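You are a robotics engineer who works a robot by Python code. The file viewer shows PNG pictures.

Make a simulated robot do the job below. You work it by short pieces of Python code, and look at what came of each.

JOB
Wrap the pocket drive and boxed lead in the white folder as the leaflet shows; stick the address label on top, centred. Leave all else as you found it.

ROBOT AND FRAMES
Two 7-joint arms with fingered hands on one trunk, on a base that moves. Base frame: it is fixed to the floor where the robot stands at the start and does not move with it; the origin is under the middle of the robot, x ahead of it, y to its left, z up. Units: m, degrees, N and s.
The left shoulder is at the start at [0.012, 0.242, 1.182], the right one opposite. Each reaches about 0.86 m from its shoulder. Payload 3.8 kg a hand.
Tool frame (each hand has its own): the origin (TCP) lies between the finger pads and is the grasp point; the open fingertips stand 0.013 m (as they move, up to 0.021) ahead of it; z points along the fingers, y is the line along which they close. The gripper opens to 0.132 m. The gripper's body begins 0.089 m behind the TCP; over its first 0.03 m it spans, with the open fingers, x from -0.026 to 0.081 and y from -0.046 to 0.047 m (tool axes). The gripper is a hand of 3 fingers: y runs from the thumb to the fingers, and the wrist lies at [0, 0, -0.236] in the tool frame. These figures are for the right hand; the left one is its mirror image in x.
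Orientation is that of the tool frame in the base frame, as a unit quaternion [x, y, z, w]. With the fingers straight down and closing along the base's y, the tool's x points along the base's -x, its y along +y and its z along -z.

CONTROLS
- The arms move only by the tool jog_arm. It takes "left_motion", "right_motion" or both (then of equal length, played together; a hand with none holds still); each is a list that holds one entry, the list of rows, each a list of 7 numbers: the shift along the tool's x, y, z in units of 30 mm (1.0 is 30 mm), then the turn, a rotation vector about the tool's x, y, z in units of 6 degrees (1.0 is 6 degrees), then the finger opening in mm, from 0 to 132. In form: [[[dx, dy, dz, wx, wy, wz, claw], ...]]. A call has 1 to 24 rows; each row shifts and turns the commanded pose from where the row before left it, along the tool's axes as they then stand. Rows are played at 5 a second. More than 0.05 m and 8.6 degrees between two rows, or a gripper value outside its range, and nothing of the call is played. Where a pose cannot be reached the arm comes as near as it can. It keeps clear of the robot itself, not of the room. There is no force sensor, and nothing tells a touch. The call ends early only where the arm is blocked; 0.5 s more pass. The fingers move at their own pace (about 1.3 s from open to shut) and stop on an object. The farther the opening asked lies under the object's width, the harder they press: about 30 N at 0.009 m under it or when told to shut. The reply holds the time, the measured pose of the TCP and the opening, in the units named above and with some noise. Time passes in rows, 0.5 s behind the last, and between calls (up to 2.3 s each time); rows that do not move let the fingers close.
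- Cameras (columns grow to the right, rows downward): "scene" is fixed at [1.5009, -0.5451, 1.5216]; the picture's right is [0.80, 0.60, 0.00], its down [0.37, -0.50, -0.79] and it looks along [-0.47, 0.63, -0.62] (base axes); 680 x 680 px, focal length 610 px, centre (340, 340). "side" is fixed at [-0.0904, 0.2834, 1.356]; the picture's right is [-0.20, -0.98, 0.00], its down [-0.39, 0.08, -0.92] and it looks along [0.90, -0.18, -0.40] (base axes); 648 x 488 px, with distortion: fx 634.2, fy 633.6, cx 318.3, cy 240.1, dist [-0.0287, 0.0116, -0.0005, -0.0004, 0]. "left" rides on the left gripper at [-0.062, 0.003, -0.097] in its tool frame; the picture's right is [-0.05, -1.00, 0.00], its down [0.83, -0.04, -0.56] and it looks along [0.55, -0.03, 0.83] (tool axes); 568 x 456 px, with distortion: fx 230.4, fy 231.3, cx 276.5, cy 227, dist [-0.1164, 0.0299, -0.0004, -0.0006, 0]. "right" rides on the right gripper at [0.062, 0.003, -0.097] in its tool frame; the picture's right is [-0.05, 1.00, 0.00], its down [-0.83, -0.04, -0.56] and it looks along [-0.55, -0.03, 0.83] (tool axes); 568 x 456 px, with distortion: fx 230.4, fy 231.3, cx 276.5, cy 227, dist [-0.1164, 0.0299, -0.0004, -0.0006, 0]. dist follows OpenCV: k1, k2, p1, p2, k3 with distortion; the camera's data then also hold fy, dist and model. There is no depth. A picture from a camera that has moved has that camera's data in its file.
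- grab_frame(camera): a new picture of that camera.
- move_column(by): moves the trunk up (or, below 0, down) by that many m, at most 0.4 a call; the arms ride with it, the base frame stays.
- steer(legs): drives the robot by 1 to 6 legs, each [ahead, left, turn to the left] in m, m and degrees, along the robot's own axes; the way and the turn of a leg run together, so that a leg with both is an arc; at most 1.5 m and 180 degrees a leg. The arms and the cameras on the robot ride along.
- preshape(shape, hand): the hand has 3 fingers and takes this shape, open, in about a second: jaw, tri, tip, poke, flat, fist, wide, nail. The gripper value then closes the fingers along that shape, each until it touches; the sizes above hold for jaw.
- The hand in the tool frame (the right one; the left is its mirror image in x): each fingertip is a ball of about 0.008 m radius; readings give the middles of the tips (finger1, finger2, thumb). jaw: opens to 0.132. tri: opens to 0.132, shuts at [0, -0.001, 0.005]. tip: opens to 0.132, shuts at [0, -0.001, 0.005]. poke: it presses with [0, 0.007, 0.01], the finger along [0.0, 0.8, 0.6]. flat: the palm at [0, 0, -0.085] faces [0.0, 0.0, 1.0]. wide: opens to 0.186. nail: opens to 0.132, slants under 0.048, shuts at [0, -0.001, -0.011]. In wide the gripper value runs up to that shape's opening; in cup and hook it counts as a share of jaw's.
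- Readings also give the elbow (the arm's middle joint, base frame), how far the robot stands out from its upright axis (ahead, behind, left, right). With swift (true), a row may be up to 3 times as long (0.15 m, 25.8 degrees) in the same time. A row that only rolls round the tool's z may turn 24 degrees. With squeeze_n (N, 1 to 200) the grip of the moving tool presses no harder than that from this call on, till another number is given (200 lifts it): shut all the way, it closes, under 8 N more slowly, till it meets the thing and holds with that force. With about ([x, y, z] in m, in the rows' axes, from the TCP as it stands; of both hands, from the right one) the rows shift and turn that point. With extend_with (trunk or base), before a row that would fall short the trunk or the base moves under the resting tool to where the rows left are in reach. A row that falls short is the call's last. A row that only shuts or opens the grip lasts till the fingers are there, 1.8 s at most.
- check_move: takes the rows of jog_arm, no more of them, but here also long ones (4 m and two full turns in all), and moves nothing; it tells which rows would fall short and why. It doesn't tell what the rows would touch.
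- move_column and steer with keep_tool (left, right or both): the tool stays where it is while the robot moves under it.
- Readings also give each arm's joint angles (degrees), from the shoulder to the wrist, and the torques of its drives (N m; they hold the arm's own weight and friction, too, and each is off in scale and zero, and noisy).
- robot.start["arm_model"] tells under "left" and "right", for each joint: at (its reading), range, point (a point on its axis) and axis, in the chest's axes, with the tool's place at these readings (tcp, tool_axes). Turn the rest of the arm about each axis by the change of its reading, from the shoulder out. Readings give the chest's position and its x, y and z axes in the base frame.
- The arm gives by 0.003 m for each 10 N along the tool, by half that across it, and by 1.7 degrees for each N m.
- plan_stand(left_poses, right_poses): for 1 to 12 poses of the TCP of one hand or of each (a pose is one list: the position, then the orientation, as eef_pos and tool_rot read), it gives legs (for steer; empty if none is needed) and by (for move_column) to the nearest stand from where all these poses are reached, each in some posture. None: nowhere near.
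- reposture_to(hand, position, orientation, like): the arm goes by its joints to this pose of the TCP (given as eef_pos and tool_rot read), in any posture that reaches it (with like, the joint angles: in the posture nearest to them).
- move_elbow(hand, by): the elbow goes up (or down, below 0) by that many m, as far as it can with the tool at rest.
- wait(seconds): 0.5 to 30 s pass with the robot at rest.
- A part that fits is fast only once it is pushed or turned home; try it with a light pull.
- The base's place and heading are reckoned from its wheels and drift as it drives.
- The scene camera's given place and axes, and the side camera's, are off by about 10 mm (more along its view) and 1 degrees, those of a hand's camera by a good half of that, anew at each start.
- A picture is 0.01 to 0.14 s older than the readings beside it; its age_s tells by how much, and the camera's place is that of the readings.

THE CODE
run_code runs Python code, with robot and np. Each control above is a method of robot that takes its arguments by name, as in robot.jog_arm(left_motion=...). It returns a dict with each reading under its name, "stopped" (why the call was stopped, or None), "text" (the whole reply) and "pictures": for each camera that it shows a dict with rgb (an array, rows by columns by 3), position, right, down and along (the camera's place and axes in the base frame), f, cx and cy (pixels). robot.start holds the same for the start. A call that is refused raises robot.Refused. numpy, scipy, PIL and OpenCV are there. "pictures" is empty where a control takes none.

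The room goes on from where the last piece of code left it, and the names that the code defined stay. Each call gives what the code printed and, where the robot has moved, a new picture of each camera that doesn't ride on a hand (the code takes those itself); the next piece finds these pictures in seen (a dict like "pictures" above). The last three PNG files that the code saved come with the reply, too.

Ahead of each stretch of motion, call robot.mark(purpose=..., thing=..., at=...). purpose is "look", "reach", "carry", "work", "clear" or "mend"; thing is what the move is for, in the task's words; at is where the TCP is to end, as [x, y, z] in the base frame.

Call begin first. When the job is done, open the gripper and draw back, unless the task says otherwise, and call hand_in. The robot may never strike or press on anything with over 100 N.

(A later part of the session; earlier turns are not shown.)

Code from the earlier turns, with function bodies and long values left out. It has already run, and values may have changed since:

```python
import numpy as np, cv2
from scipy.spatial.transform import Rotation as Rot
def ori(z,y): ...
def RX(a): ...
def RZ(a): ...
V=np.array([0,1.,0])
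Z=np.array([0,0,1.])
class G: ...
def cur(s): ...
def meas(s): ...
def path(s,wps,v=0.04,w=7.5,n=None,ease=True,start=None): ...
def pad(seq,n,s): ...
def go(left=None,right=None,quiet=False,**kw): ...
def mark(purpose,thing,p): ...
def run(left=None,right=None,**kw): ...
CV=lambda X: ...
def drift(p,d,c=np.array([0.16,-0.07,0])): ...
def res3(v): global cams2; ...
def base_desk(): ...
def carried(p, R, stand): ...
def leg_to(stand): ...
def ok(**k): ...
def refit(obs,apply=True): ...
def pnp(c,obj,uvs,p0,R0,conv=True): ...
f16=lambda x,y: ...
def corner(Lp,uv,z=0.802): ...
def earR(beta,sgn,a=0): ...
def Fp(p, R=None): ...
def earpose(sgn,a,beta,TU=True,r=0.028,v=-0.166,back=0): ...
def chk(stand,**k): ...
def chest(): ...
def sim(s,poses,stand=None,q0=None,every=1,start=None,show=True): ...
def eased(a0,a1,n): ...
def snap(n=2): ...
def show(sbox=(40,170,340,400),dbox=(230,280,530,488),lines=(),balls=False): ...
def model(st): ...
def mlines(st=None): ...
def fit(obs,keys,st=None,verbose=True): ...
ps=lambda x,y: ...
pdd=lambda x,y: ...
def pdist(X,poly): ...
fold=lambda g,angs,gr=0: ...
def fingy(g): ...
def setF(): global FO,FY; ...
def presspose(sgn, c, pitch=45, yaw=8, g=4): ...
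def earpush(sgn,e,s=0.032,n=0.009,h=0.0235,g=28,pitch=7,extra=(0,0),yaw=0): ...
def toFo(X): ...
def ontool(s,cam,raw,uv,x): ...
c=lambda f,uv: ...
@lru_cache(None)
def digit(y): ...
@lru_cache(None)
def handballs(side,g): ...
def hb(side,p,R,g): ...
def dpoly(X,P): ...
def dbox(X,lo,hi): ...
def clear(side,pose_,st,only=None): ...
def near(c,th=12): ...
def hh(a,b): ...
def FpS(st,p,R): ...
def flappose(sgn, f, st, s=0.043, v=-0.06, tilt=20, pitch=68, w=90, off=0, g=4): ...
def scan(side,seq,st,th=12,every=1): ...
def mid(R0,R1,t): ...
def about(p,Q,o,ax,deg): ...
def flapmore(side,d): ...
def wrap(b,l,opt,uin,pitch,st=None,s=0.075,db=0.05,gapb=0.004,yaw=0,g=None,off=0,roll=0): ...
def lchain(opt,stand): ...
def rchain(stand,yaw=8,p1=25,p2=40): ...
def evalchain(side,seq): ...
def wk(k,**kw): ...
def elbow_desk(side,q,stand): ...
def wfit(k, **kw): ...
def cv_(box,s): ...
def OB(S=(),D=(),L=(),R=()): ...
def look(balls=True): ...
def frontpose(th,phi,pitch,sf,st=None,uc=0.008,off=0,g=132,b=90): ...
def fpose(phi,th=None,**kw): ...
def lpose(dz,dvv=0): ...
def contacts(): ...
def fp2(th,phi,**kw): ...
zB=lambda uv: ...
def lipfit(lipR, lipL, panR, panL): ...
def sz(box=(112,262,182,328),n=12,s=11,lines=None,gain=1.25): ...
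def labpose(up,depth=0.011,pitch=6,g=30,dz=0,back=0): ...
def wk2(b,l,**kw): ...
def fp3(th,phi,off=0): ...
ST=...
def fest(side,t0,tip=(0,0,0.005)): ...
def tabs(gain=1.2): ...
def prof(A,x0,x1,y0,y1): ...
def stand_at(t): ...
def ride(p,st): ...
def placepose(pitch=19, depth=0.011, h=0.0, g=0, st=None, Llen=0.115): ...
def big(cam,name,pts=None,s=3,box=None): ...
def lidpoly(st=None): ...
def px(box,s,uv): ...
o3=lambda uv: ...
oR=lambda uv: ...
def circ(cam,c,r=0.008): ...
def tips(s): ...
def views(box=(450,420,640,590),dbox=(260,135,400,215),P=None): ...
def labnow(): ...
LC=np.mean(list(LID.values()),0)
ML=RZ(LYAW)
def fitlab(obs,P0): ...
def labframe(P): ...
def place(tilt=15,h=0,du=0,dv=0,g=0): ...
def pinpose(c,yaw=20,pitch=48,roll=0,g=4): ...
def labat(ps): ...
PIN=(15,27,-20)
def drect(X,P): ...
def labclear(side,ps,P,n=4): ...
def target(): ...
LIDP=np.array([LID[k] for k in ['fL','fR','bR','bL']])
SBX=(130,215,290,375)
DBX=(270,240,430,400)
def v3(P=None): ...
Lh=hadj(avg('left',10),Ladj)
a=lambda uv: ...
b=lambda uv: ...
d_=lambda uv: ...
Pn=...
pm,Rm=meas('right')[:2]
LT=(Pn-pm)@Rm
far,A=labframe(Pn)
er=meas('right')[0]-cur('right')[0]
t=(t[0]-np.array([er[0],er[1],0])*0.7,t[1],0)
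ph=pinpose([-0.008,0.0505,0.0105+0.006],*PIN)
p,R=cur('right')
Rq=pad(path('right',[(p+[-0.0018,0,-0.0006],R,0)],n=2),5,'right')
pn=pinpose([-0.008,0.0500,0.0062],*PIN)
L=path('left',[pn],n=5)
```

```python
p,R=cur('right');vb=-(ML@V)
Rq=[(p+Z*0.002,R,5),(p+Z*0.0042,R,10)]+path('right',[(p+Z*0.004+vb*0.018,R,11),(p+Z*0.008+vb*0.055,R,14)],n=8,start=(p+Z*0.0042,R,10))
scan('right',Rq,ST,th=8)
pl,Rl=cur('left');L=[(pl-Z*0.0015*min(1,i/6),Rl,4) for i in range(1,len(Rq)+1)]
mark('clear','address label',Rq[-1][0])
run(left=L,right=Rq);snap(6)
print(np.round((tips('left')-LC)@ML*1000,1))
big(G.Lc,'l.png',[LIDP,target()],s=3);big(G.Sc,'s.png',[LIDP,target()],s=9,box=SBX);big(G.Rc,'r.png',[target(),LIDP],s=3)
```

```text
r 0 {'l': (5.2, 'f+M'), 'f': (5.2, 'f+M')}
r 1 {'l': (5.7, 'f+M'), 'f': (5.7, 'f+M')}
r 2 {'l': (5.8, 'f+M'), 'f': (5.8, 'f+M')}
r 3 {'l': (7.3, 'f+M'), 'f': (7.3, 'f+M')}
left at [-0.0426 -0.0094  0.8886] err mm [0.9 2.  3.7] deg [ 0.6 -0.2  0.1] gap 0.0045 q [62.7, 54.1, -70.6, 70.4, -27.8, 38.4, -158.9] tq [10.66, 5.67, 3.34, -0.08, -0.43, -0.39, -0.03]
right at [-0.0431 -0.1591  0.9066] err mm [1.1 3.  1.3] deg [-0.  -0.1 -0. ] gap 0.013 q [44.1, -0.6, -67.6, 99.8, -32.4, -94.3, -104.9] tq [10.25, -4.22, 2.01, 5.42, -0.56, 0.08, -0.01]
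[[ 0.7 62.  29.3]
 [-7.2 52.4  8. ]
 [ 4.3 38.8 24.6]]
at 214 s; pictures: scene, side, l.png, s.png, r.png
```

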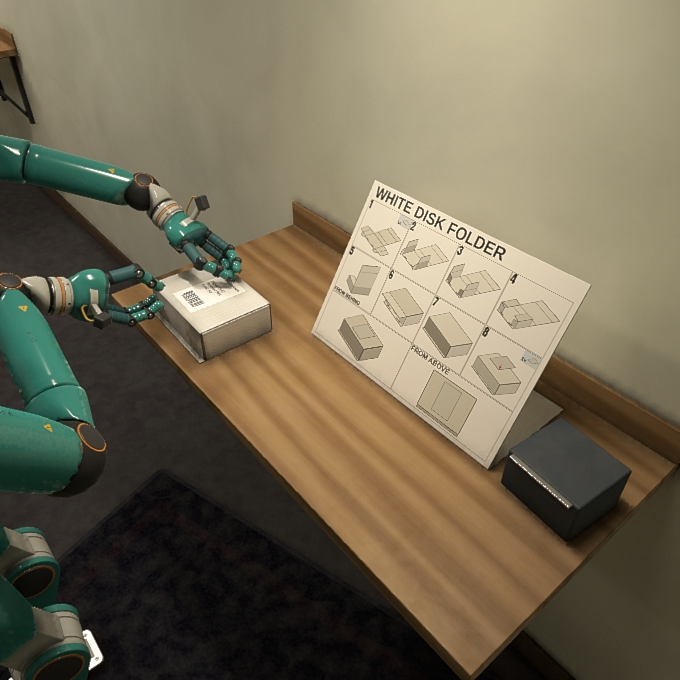

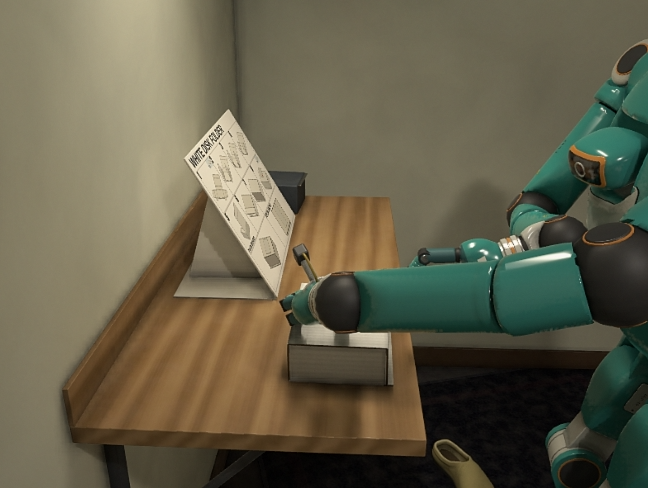

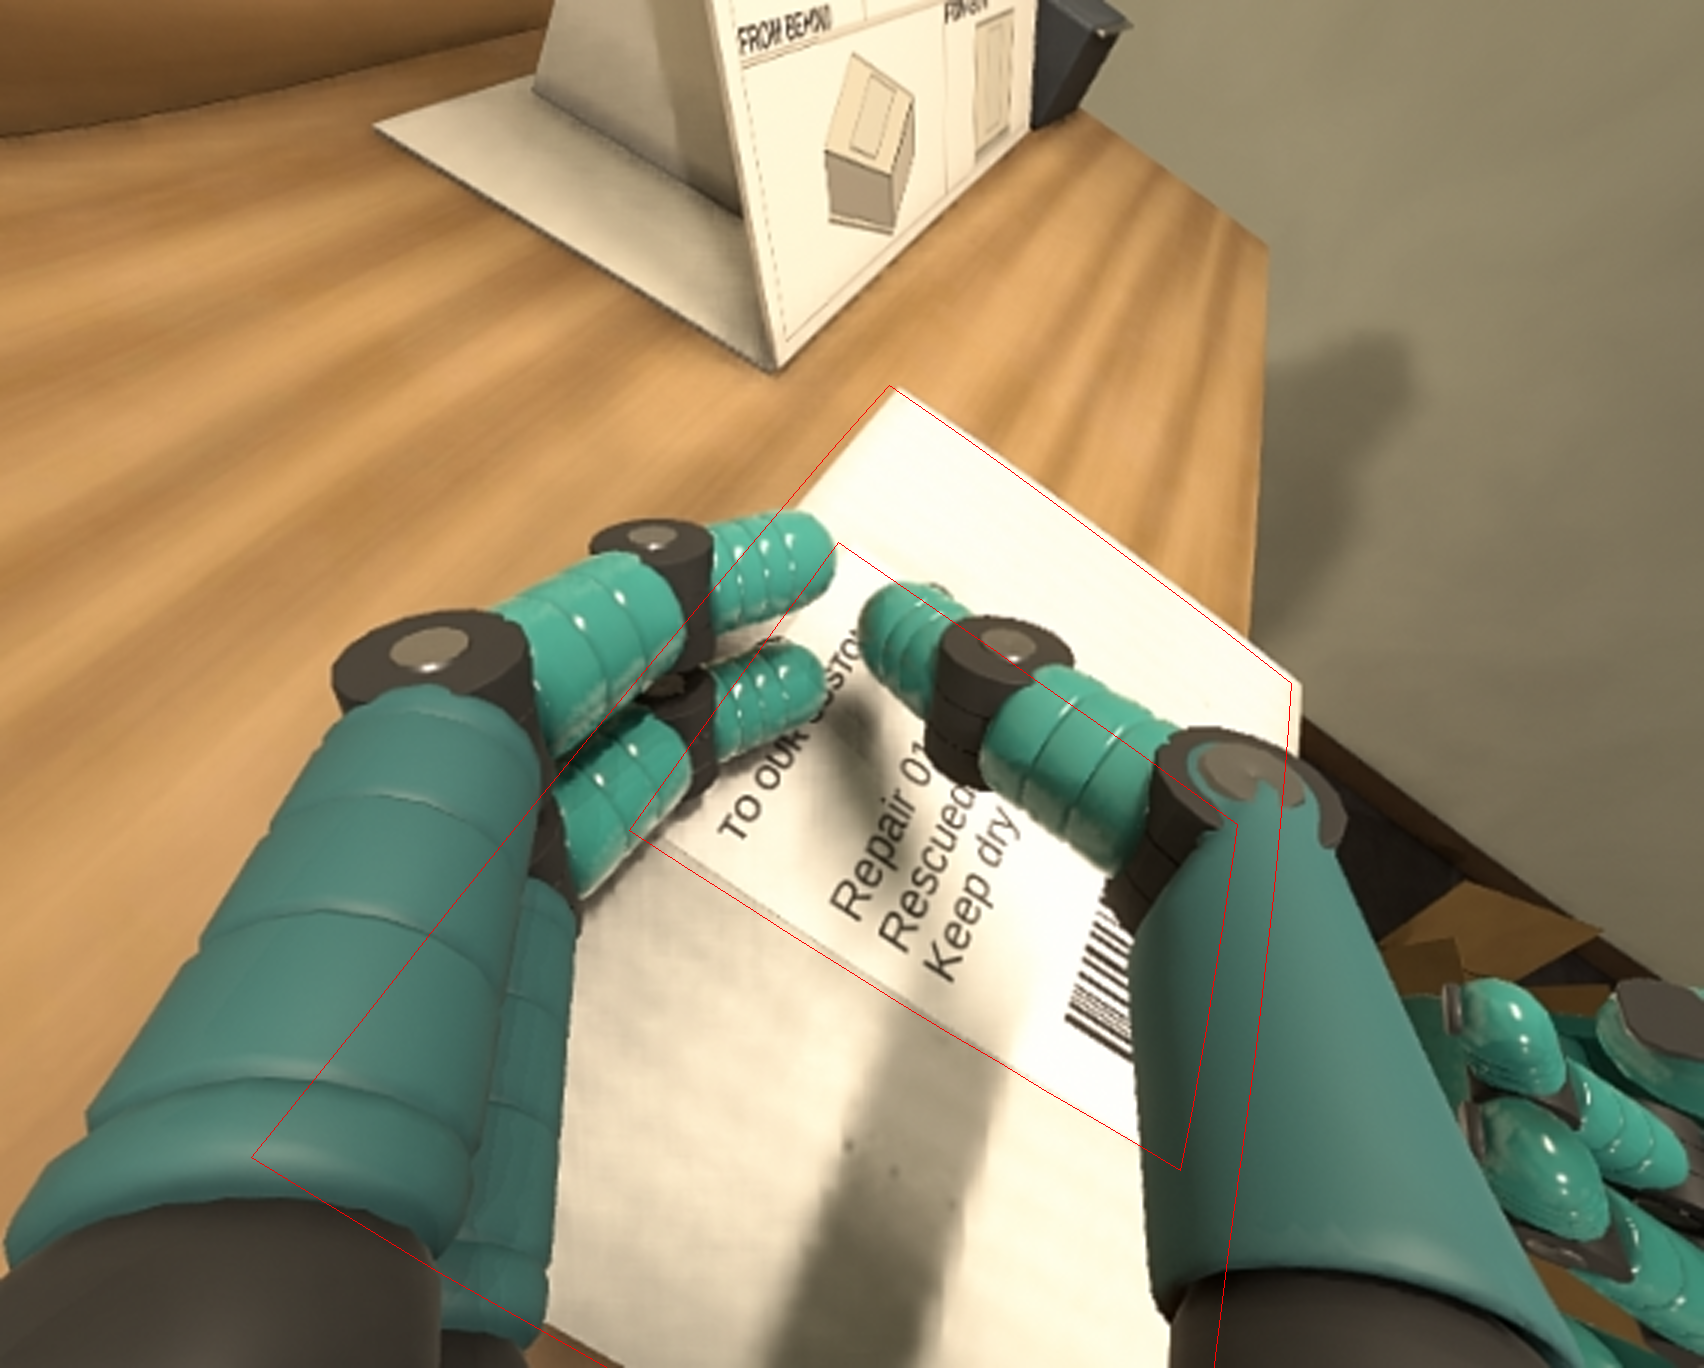

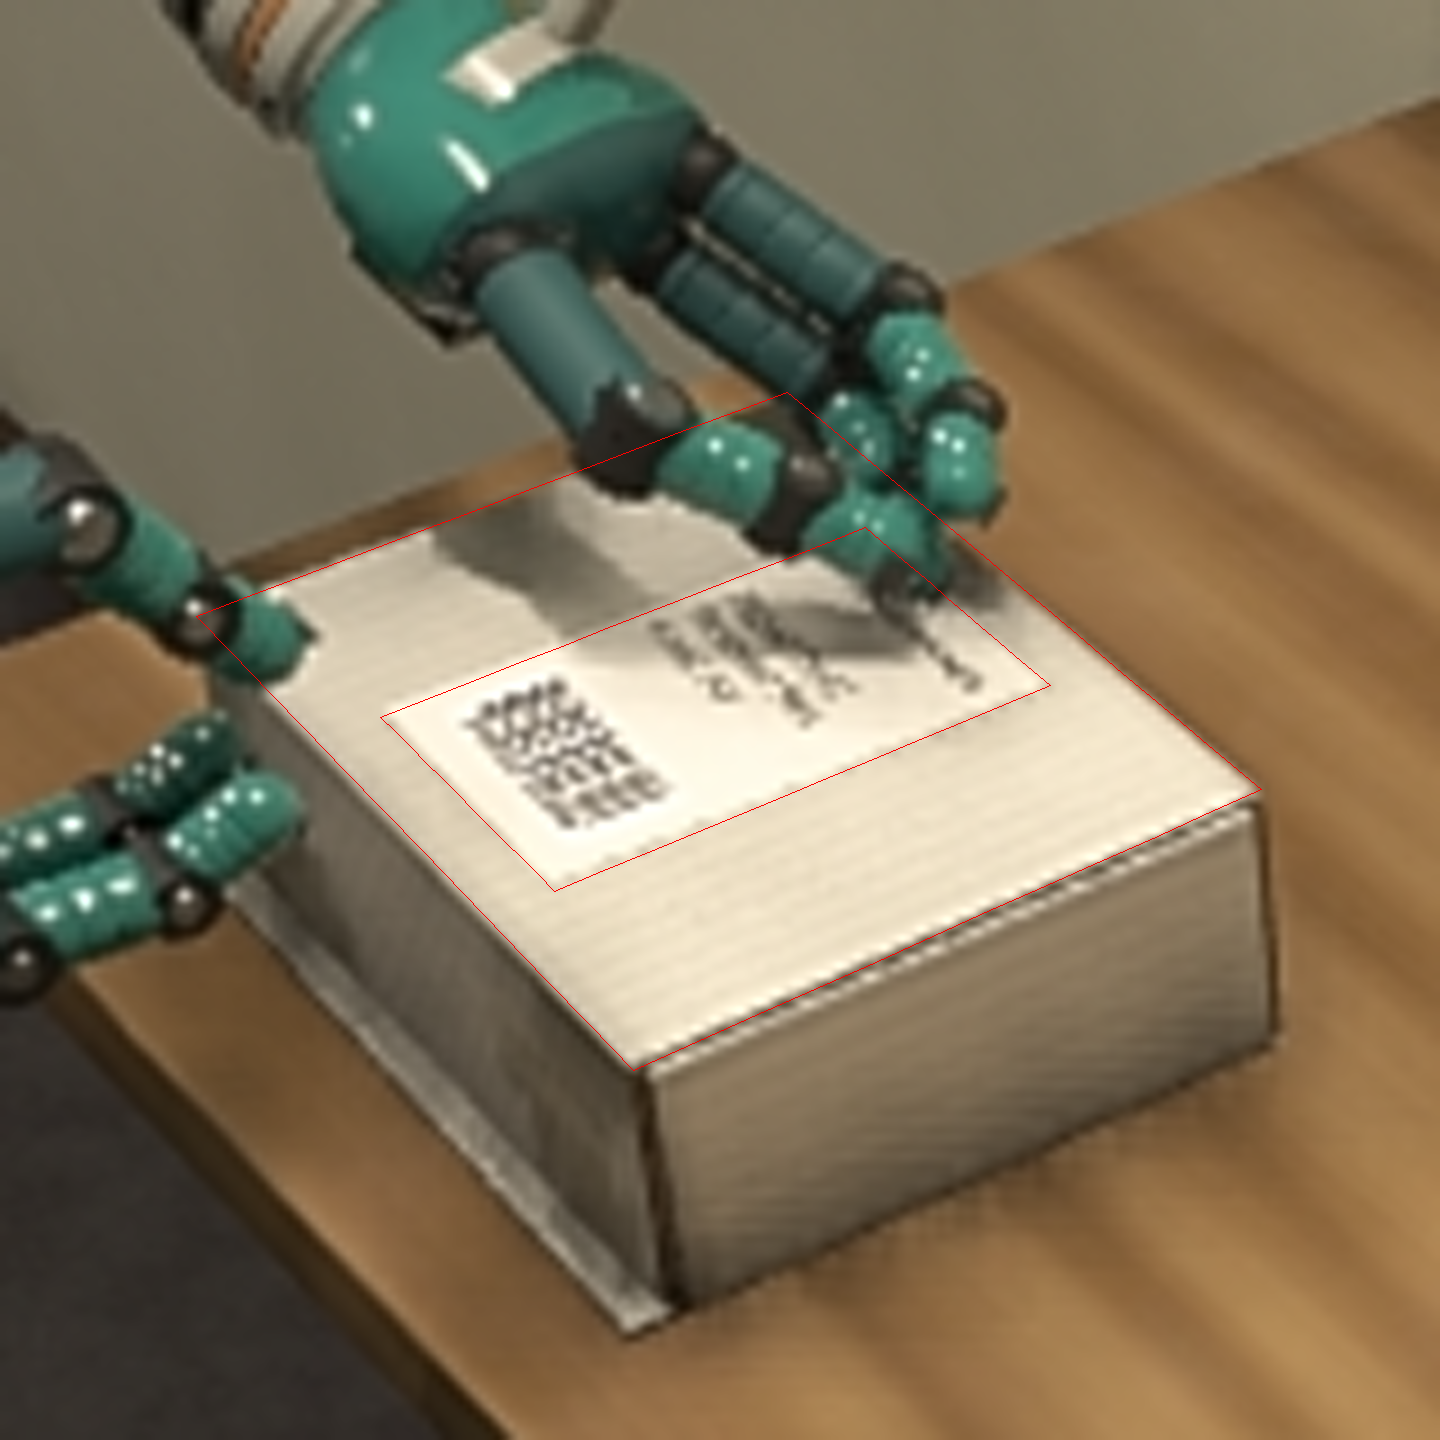

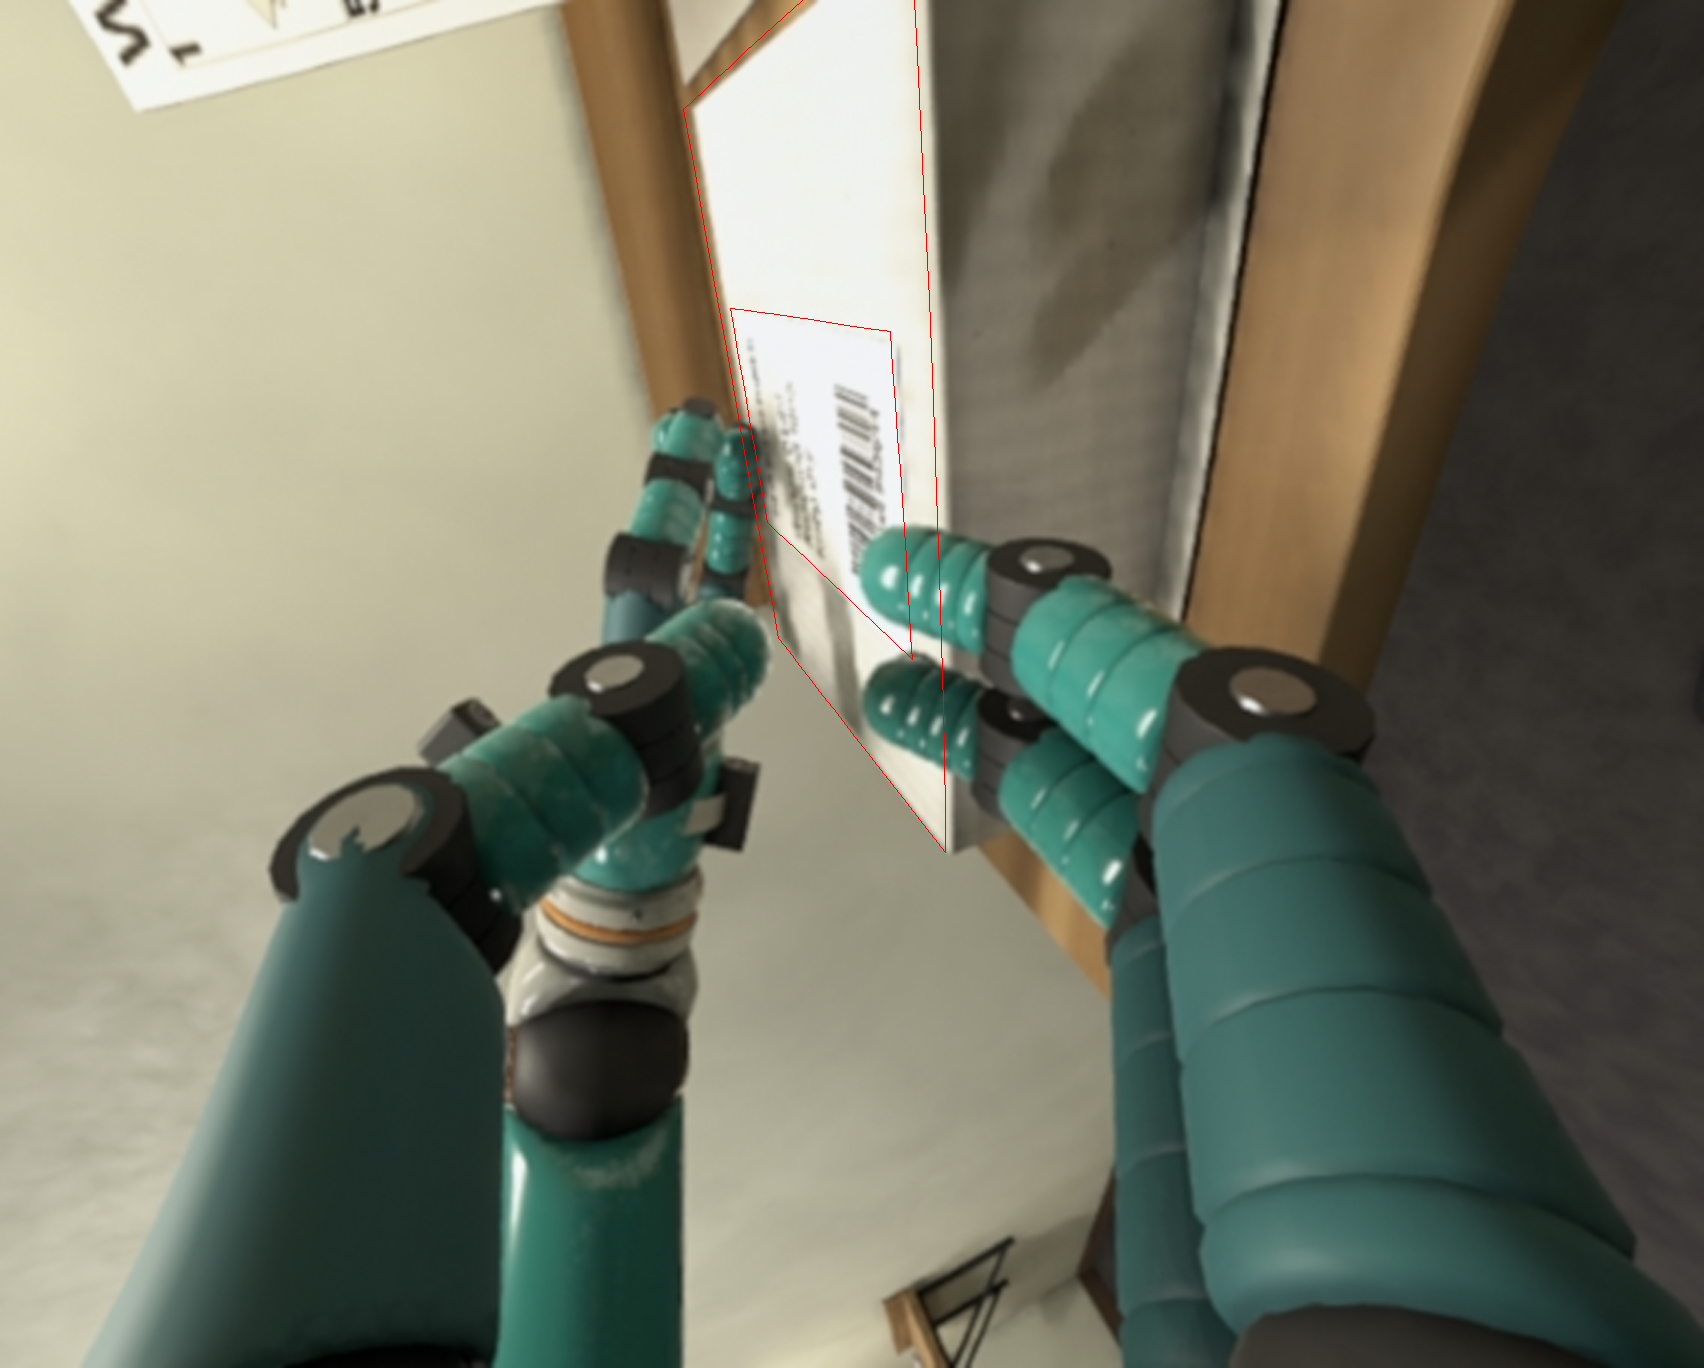

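```python
pl,Rl=cur('left')
A2=(22,38,-12);A3=(30,25,-4)
P=lambda c,A:pinpose(c,*A)
s1=(pl-Z*0.004,Rl,4)
L=path('left',[s1],n=2)+[s1]*2
up1=P([-0.007,0.048,0.017],PIN);hv2=P([0,0.003,0.019],A2);d2=P([0,0,-0.0025],A2)
L+=path('left',[up1],n=2,start=s1,ease=False)
L+=path('left',[hv2],n=3,start=up1,ease=False)
L+=path('left',[P([0,0,0.010],A2),d2],n=4,start=hv2,ease=False)+[d2]*4
up2=P([0,-0.001,0.018],A2);hv3=P([0,-0.040,0.018],A3);d3=P([0,-0.042,0.0005],A3);e3=P([0,-0.042,0.0055],A3)
L+=path('left',[up2],n=2,start=d2,ease=False)+path('left',[hv3],n=3,start=up2,ease=False)
L+=path('left',[P([0,-0.042,0.010],A3),d3],n=3,start=hv3,ease=False)+[d3]*3+[e3]
p,R=cur('right')
RF_=(np.array([0.24,-0.21,0.97]),RZ(18)@RX(-15)@ori(V,-Z),70)
Rq=pad(path('right',[(p+[0.035,-0.012,0.02],R,24),RF_],n=14),len(L),'right')
print(len(L),[hh(a,b)[0] for a,b in zip(L,Rq)]);scan('right',Rq,ST,th=20)
for ps in (d2,d3): print(near(clear('left',ps,ST),10))
sim('left',[d2,d3]); print(ok(left=L,right=Rq))
```

```text
29 [84, 93, 104, 119, 135, 155, 164, 176, 188, 212, 233, 250, 265, 277, 277, 277, 277, 276, 275, 270, 265, 261, 261, 261, 262, 262, 262, 262, 262]
{'fL': (4.4, 'f-M'), 'l': (-9.5, 'f-D')}
{'fL': (2.6, 'f-M'), 'l': (-7.7, 'f-Dtip'), 'f': (8.9, 'thD')}
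l 0 [  75   63  -91   94  -46   16 -136] 
l 1 [  56   68  -78  108  -54   -1 -142] 
29 ["right hand would fall short: row 5, 6, 7, 8, 9, 10, 11, 12, 13 (row 5: the arm would meet the robot's body; short by 0.02 m and 2.0 degrees; another posture of the arm reaches the last pose; with extend_with the robot looks for a place from which the rows are in reach)"]
False
at 214 s; pictures: scene, side
```

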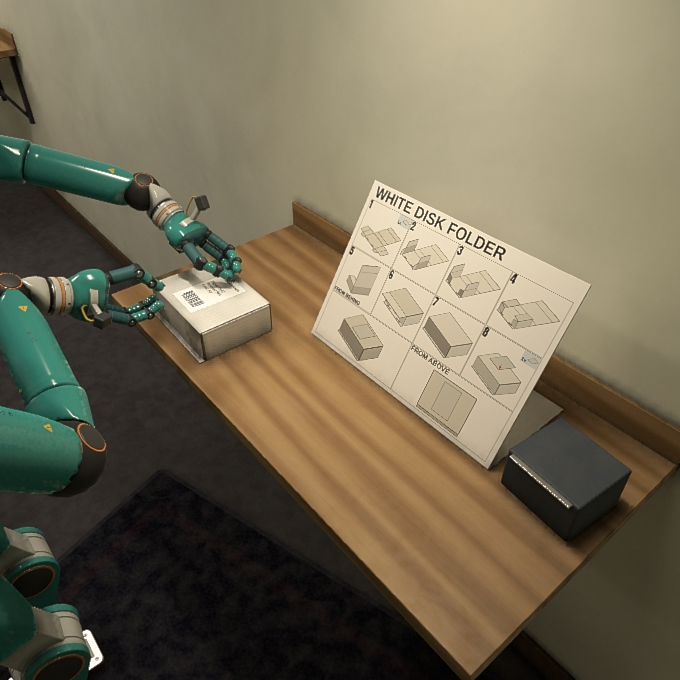

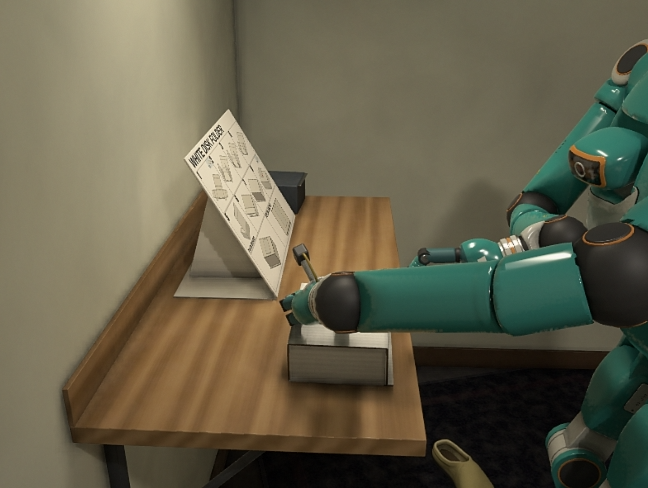

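```python
for nm,(w1,fin) in {'a':((p+[0.04,0.0,0.02],RZ(14)@R,24),(np.array([0.22,-0.16,0.97]),RZ(45)@RX(-18)@ori(V,-Z),70)),
                    'b':((p+[0.035,0.004,0.025],RZ(18)@R,24),(np.array([0.20,-0.15,0.98]),RZ(55)@RX(-20)@ori(V,-Z),70))}.items():
    Rq=pad(path('right',[w1,fin],n=14),len(L),'right')
    print(nm,ok(left=L,right=Rq),min(hh(a,b)[0] for a,b in zip(L,Rq)));scan('right',Rq,ST,th=20);sim('right',Rq[:14],every=4)
    globals()['Rq_'+nm]=Rq
```

```text
a True 79
r 0 [  44    2  -68  103  -31  -93 -106] 
r 4 [  43   19  -65  120  -20  -82 -113] 
r 8 [  42   53  -59  133   -3  -50 -114] 
r 12 [  39   76  -55  128    2  -14 -111] 
b True 78
r 0 [  44    1  -68  103  -31  -93 -106] 
r 4 [  44   17  -65  118  -19  -81 -113] 
r 8 [  47   52  -60  130    5  -45 -118] 
r 12 [  57   77  -71  122   18   -3 -123]
at 214 s; pictures: scene, side
```

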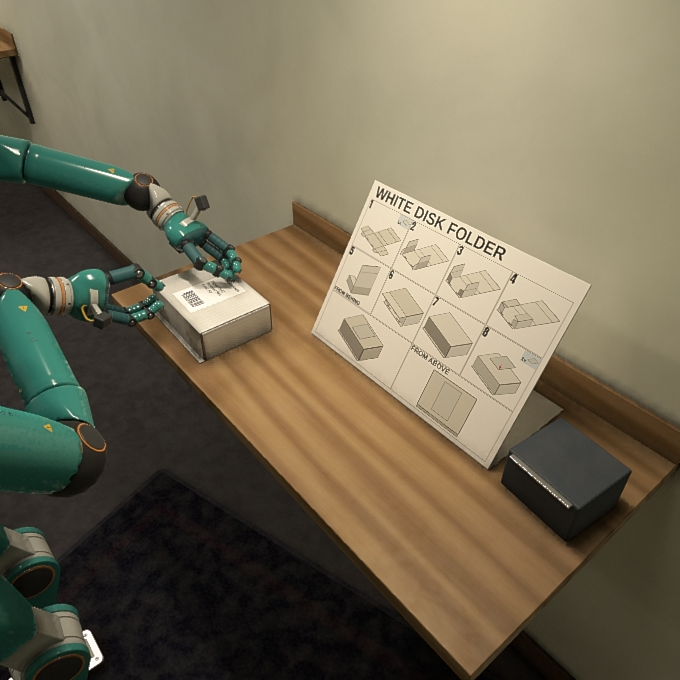

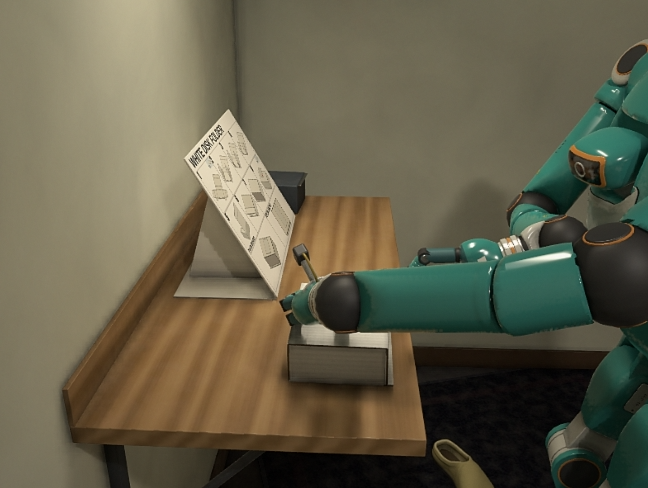

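```python
Rq=pad(path('right',[(p+[0.04,0.0,0.02],RZ(14)@R,24),(np.array([0.28,-0.16,0.94]),RZ(40)@RX(-18)@ori(V,-Z),70)],n=14),len(L),'right')
scan('right',Rq,ST,th=20)
assert ok(left=L,right=Rq)
mark('work','address label',d2[0])
k=L.index(d2) if False else 16
go(left=L[:k],right=Rq[:k]);print(np.round((tips('left')-LC)@ML*1000,1));snap(3)
big(G.Sc,'s0.png',[LIDP,target()],s=9,box=SBX)
mark('work','address label',d3[0])
run(left=L[k:]);snap(6);print(np.round((tips('left')-LC)@ML*1000,1))
S_before=G.Sc
big(G.Lc,'l.png',[LIDP,target()],s=3);big(G.Sc,'s.png',[LIDP,target()],s=9,box=SBX)
```

```text
left at [-0.0339 -0.0561  0.8863] err mm [-0.7  5.9 10. ] deg [ 1.2 -0.   0.4] gap 0.004 q [76.4, 63.2, -92.0, 94.2, -43.9, 15.3, -137.1] tq [3.86, 0.68, -2.08, 2.14, -0.33, 1.91, 0.08]
right at [ 0.2798 -0.1583  0.9388] err mm [-0.2  1.7 -1.2] deg [-0.1 -0.1  0. ] gap 0.0691 q [24.4, 78.9, -44.1, 120.6, -9.6, -2.7, -102.9] tq [8.26, 9.61, 4.76, 3.17, 0.11, 0.07, 0.0]
[[10.9 15.4 26.8]
 [ 0.5  2.7  9.2]
 [14.5 -7.2 20. ]]
left at [-0.0358 -0.1037  0.8872] err mm [0.1 2.8 3.3] deg [0.6 0.  0.2] gap 0.004 q [56.9, 68.3, -78.5, 108.5, -51.7, -1.4, -144.4] tq [7.46, 5.95, 3.8, 1.08, 0.03, 0.23, 0.01]
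[[  8.3 -33.3  31. ]
 [  0.5 -39.7   8.3]
 [ 14.4 -54.   20.6]]
at 221 s; pictures: scene, side, s0.png, l.png, s.png
```

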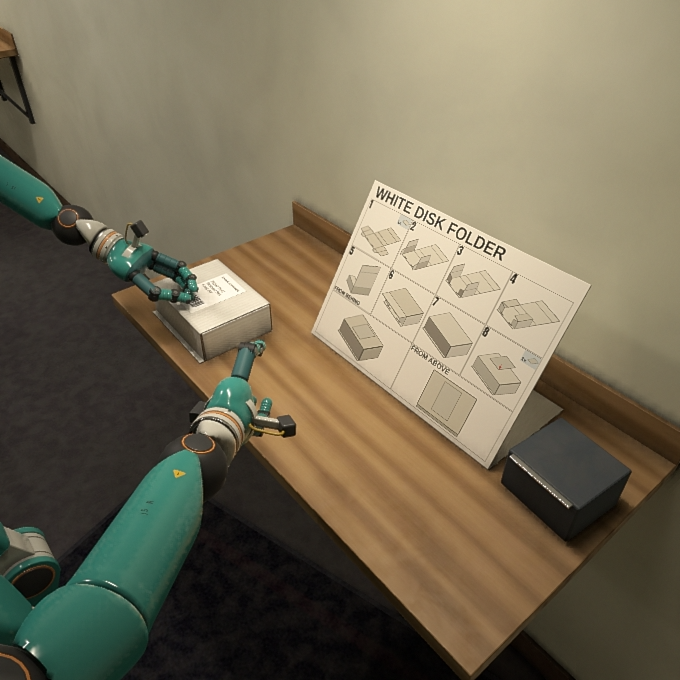

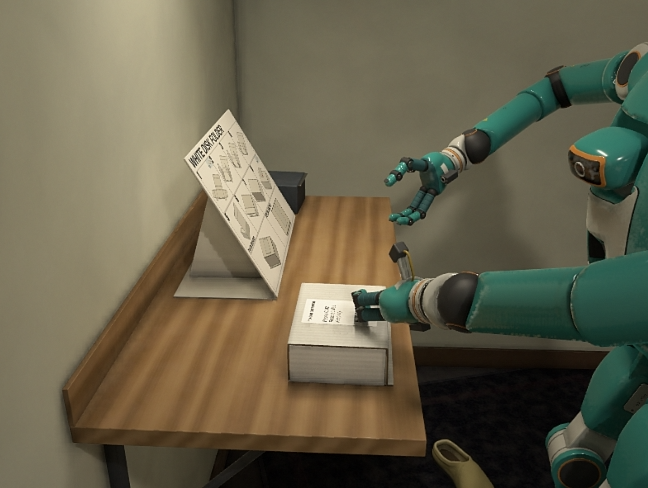

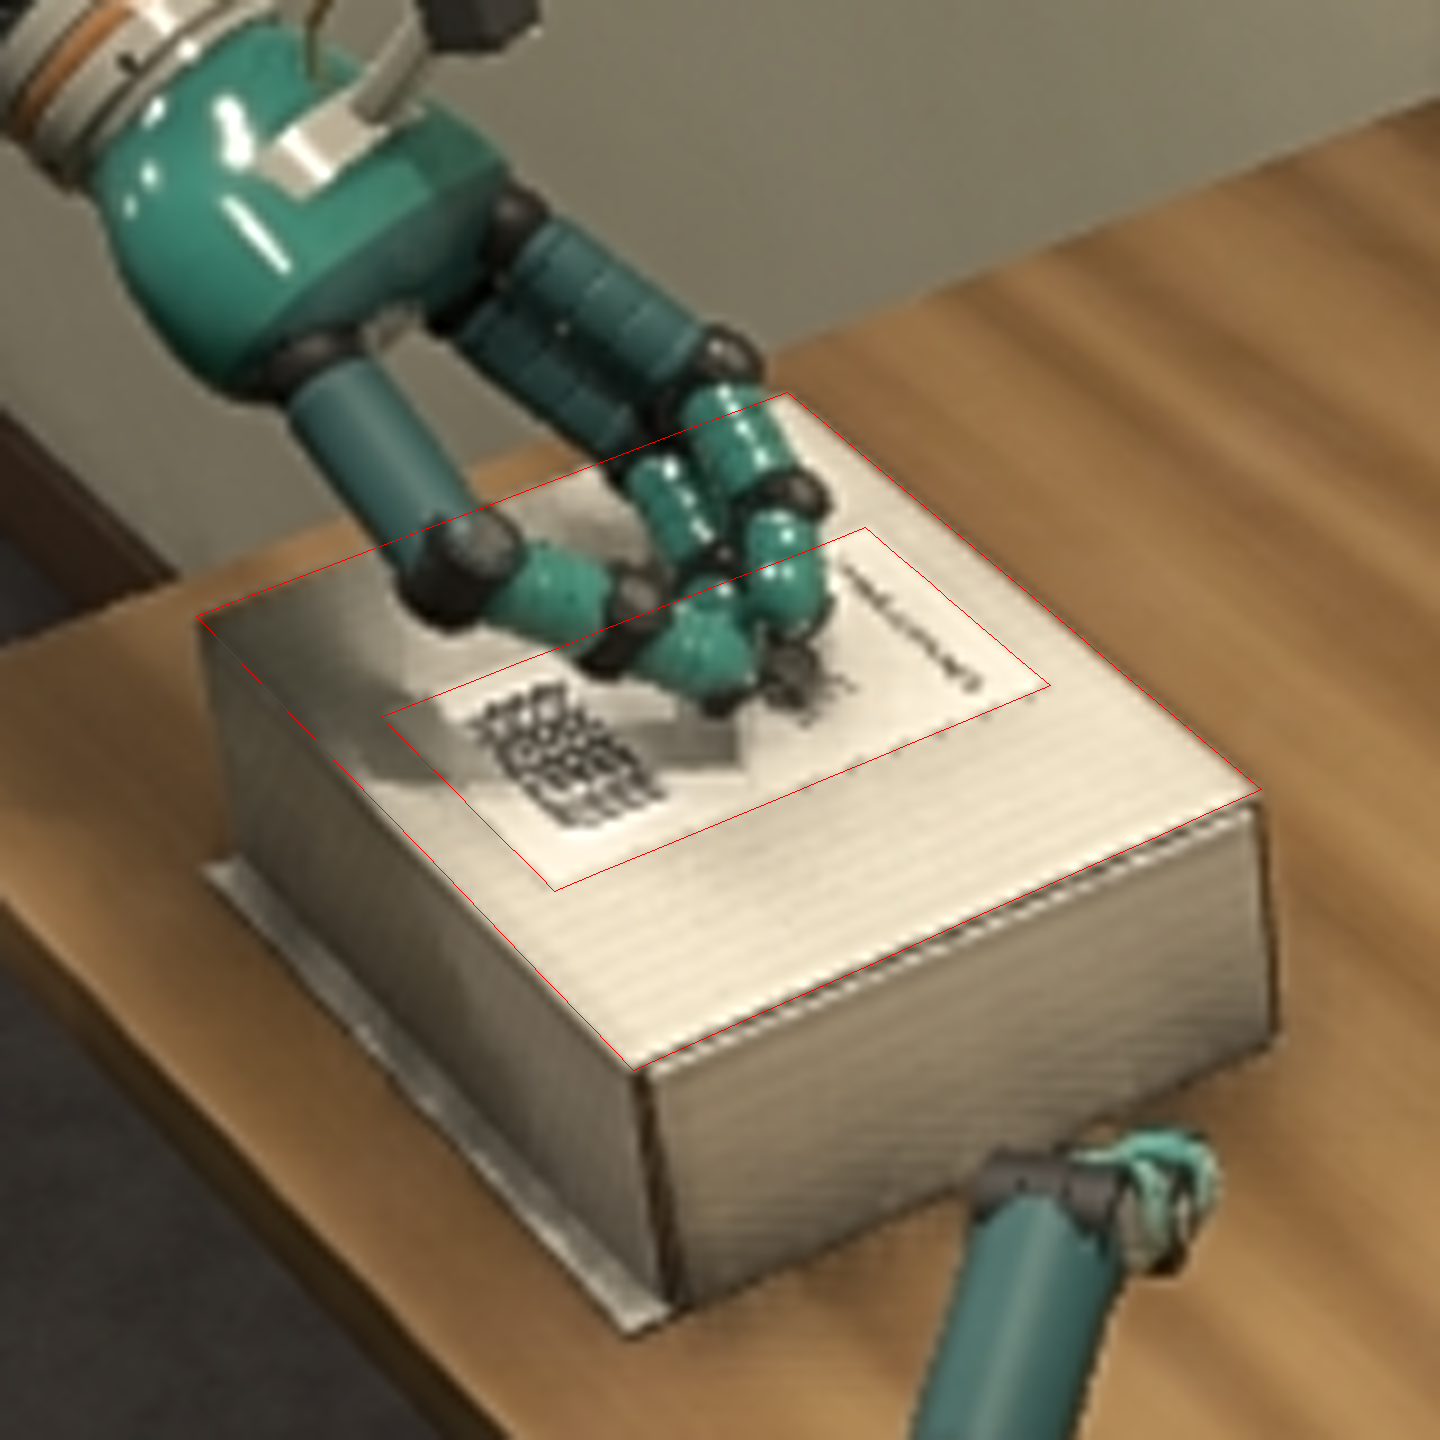

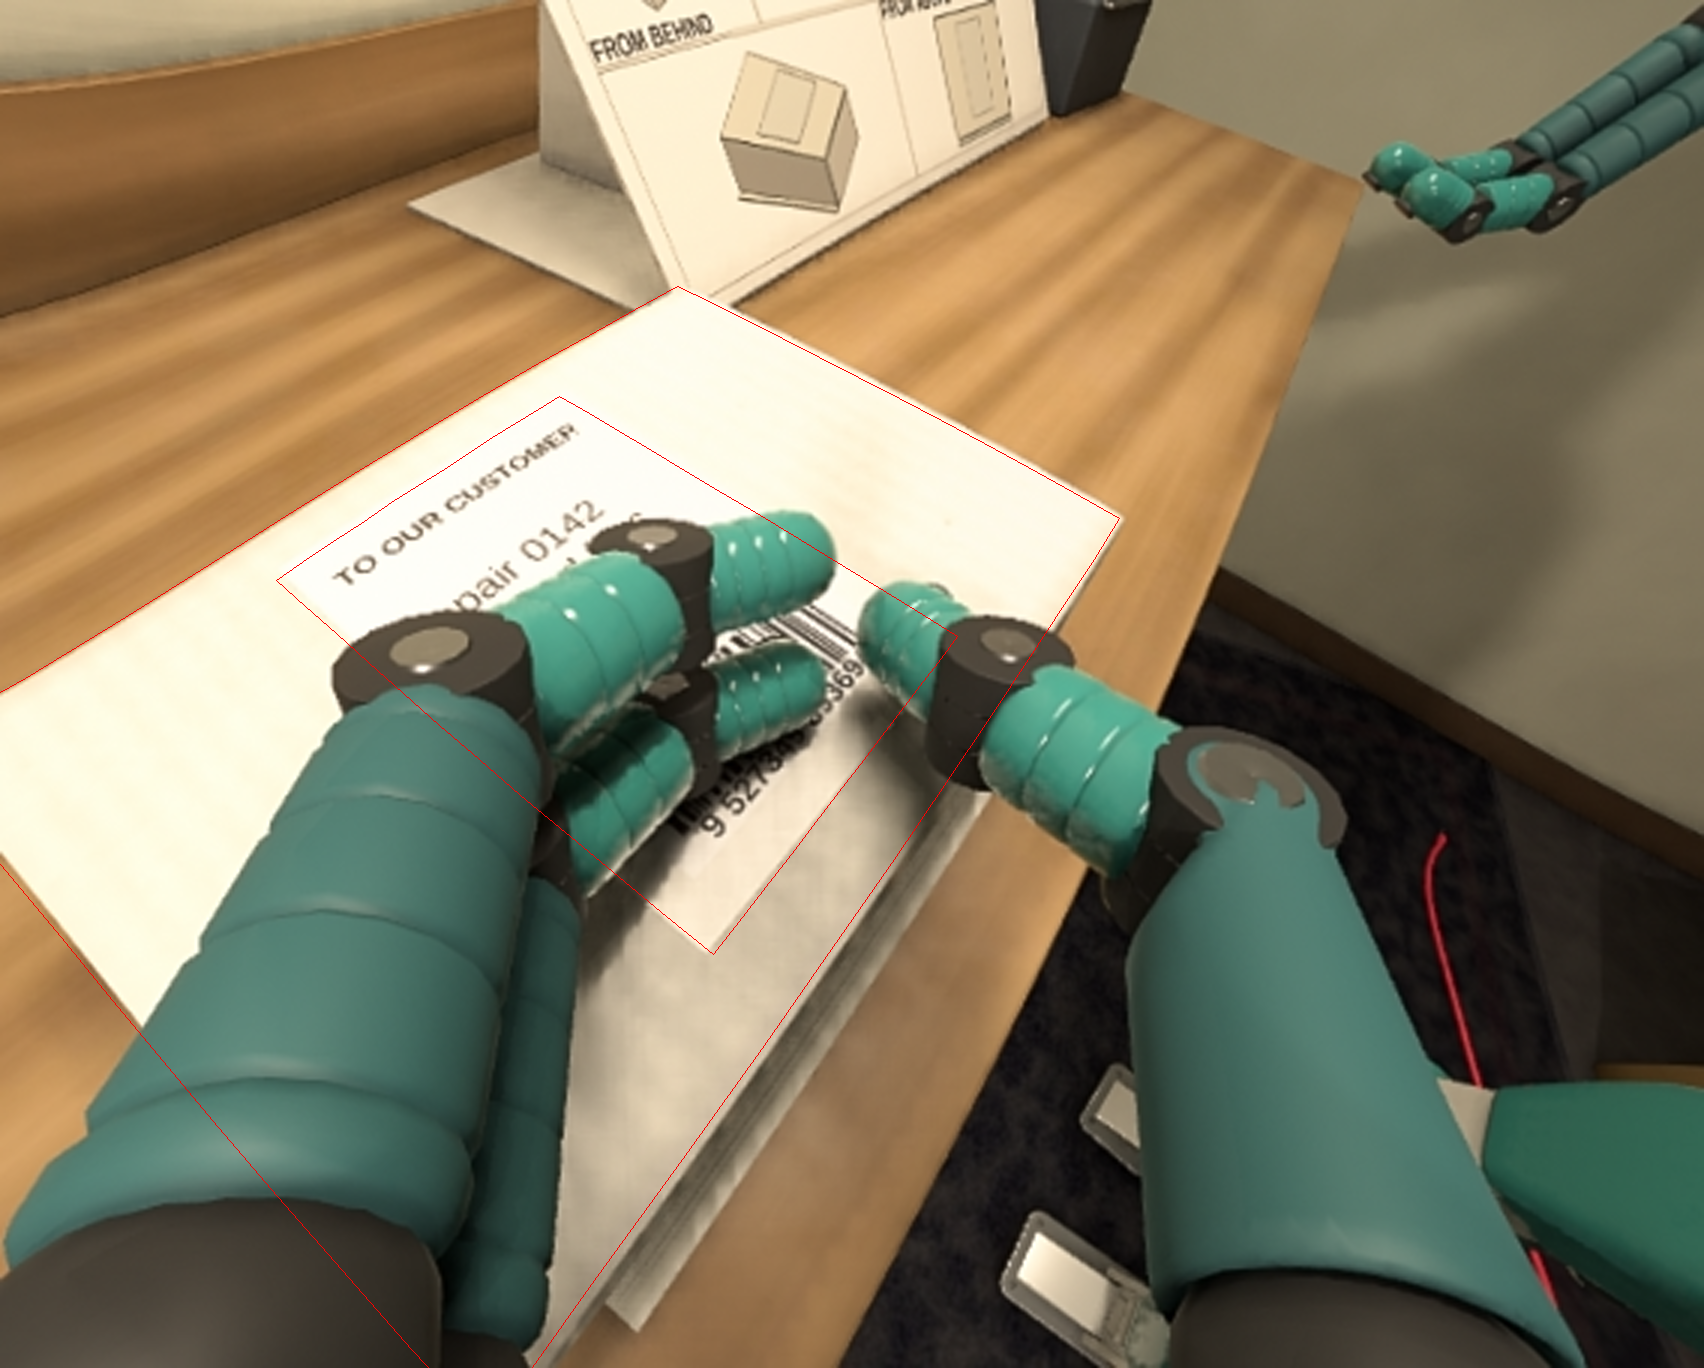

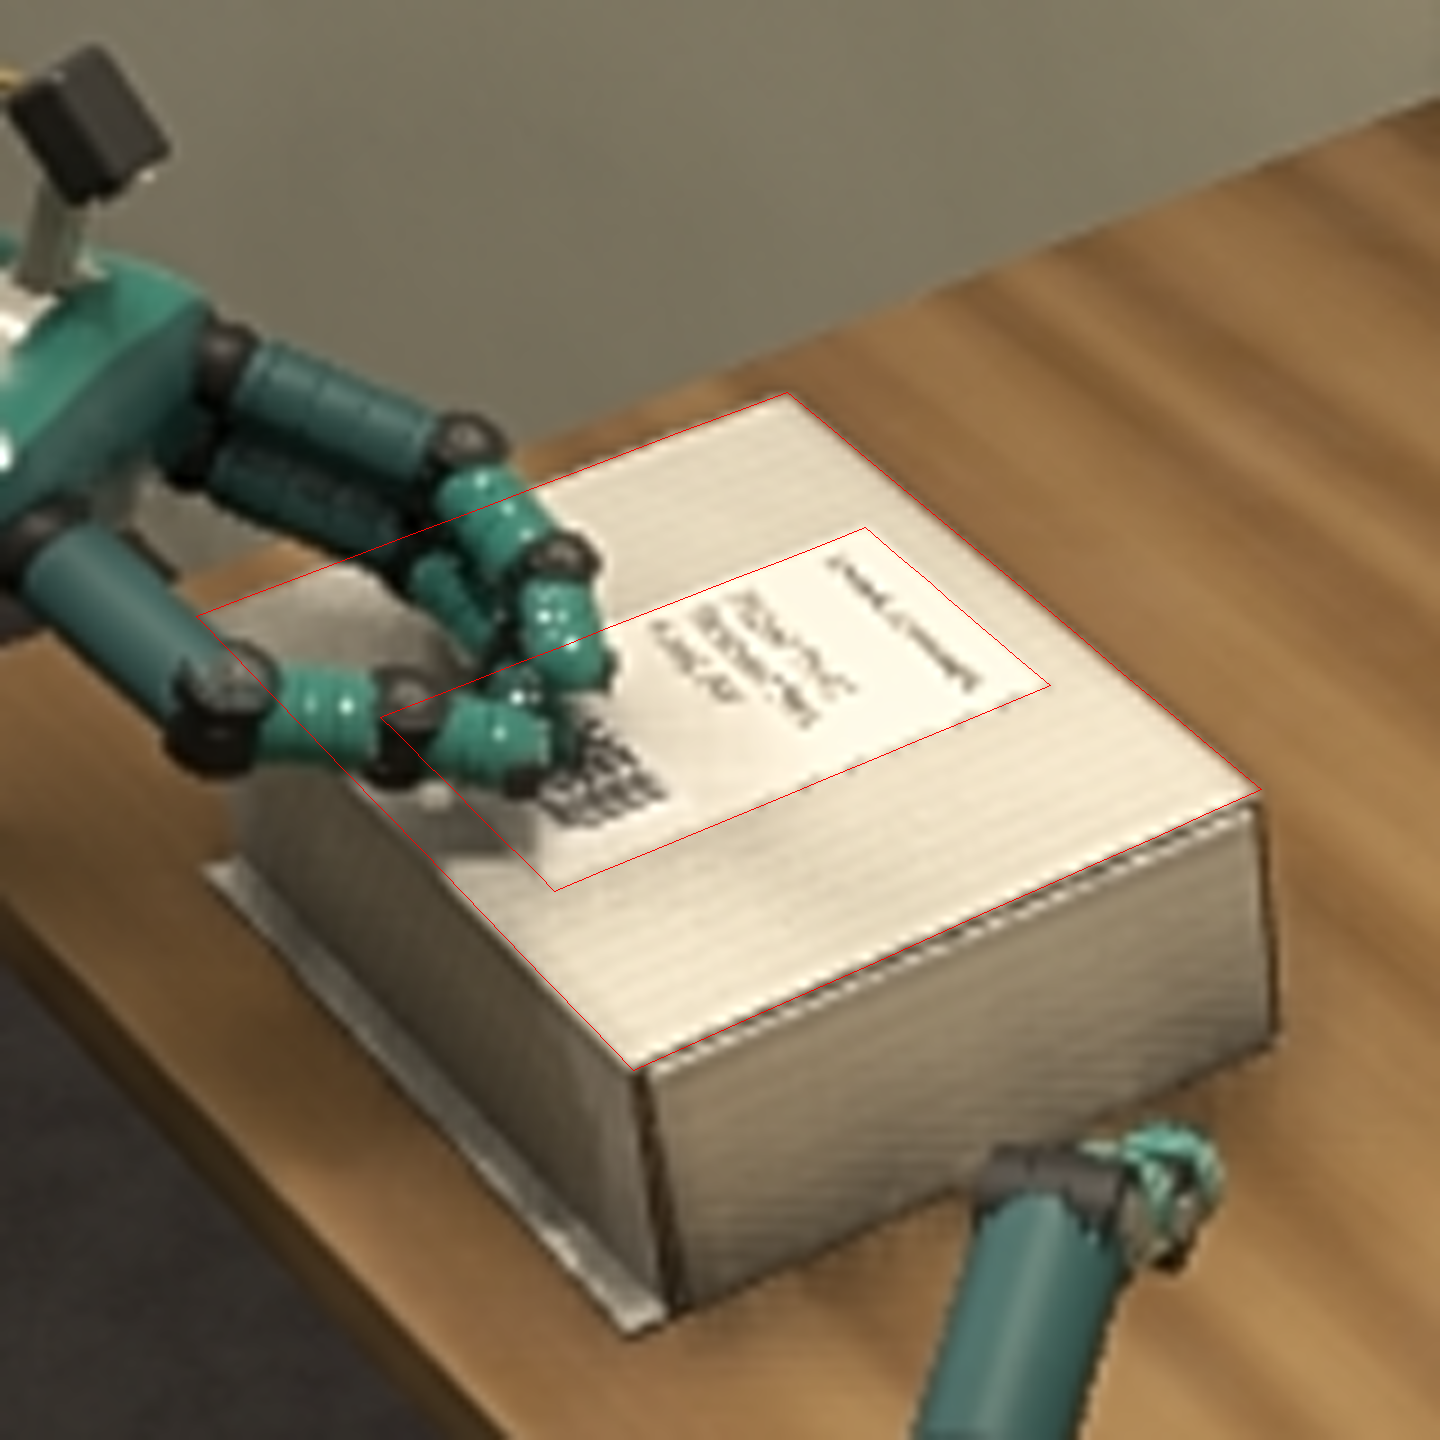

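```python
Lb=G.Lc
st1=P([-0.008,-0.042,0.0055],A3);lf=(P([-0.035,-0.045,0.060],A3)[0],P([0,0,0],(30,33,-4))[1],20)
mark('work','address label',st1[0])
run(left=path('left',[st1],n=4));print(np.round((tips('left')-LC)@ML*1000,1));snap(4)
S_mid=G.Sc
mark('clear','address label',lf[0])
run(left=path('left',[(st1[0]+[-0.002,0,0.012],st1[1],4),lf],n=6));snap(8)
big(G.Lc,'l.png',[LIDP,target()],s=3);big(G.Sc,'s.png',[LIDP,target()],s=9,box=SBX);big(G.Dc,'d.png',[LIDP,target()],s=9,box=DBX)
```

```text
left at [-0.0424 -0.1053  0.8865] err mm [1.5 1.  2.6] deg [ 0.3 -0.2  0. ] gap 0.004 q [54.0, 68.8, -75.0, 108.3, -52.4, 0.8, -144.7] tq [8.2, 7.29, 4.62, 0.2, 0.06, -0.12, -0.09]
[[  1.7 -35.1  30.3]
 [ -6.  -41.5   7.6]
 [  7.8 -55.8  19.9]]
left at [-0.0706 -0.1076  0.938 ] err mm [ 0.4  1.1 -0.4] deg [0.1 0.2 0.2] gap 0.0196 q [84.7, 77.8, -103.3, 115.2, -44.7, 0.1, -137.4] tq [11.5, 3.5, 6.81, -0.25, 0.13, -0.66, -0.08]
at 224 s; pictures: scene, side, l.png, s.png, d.png
```

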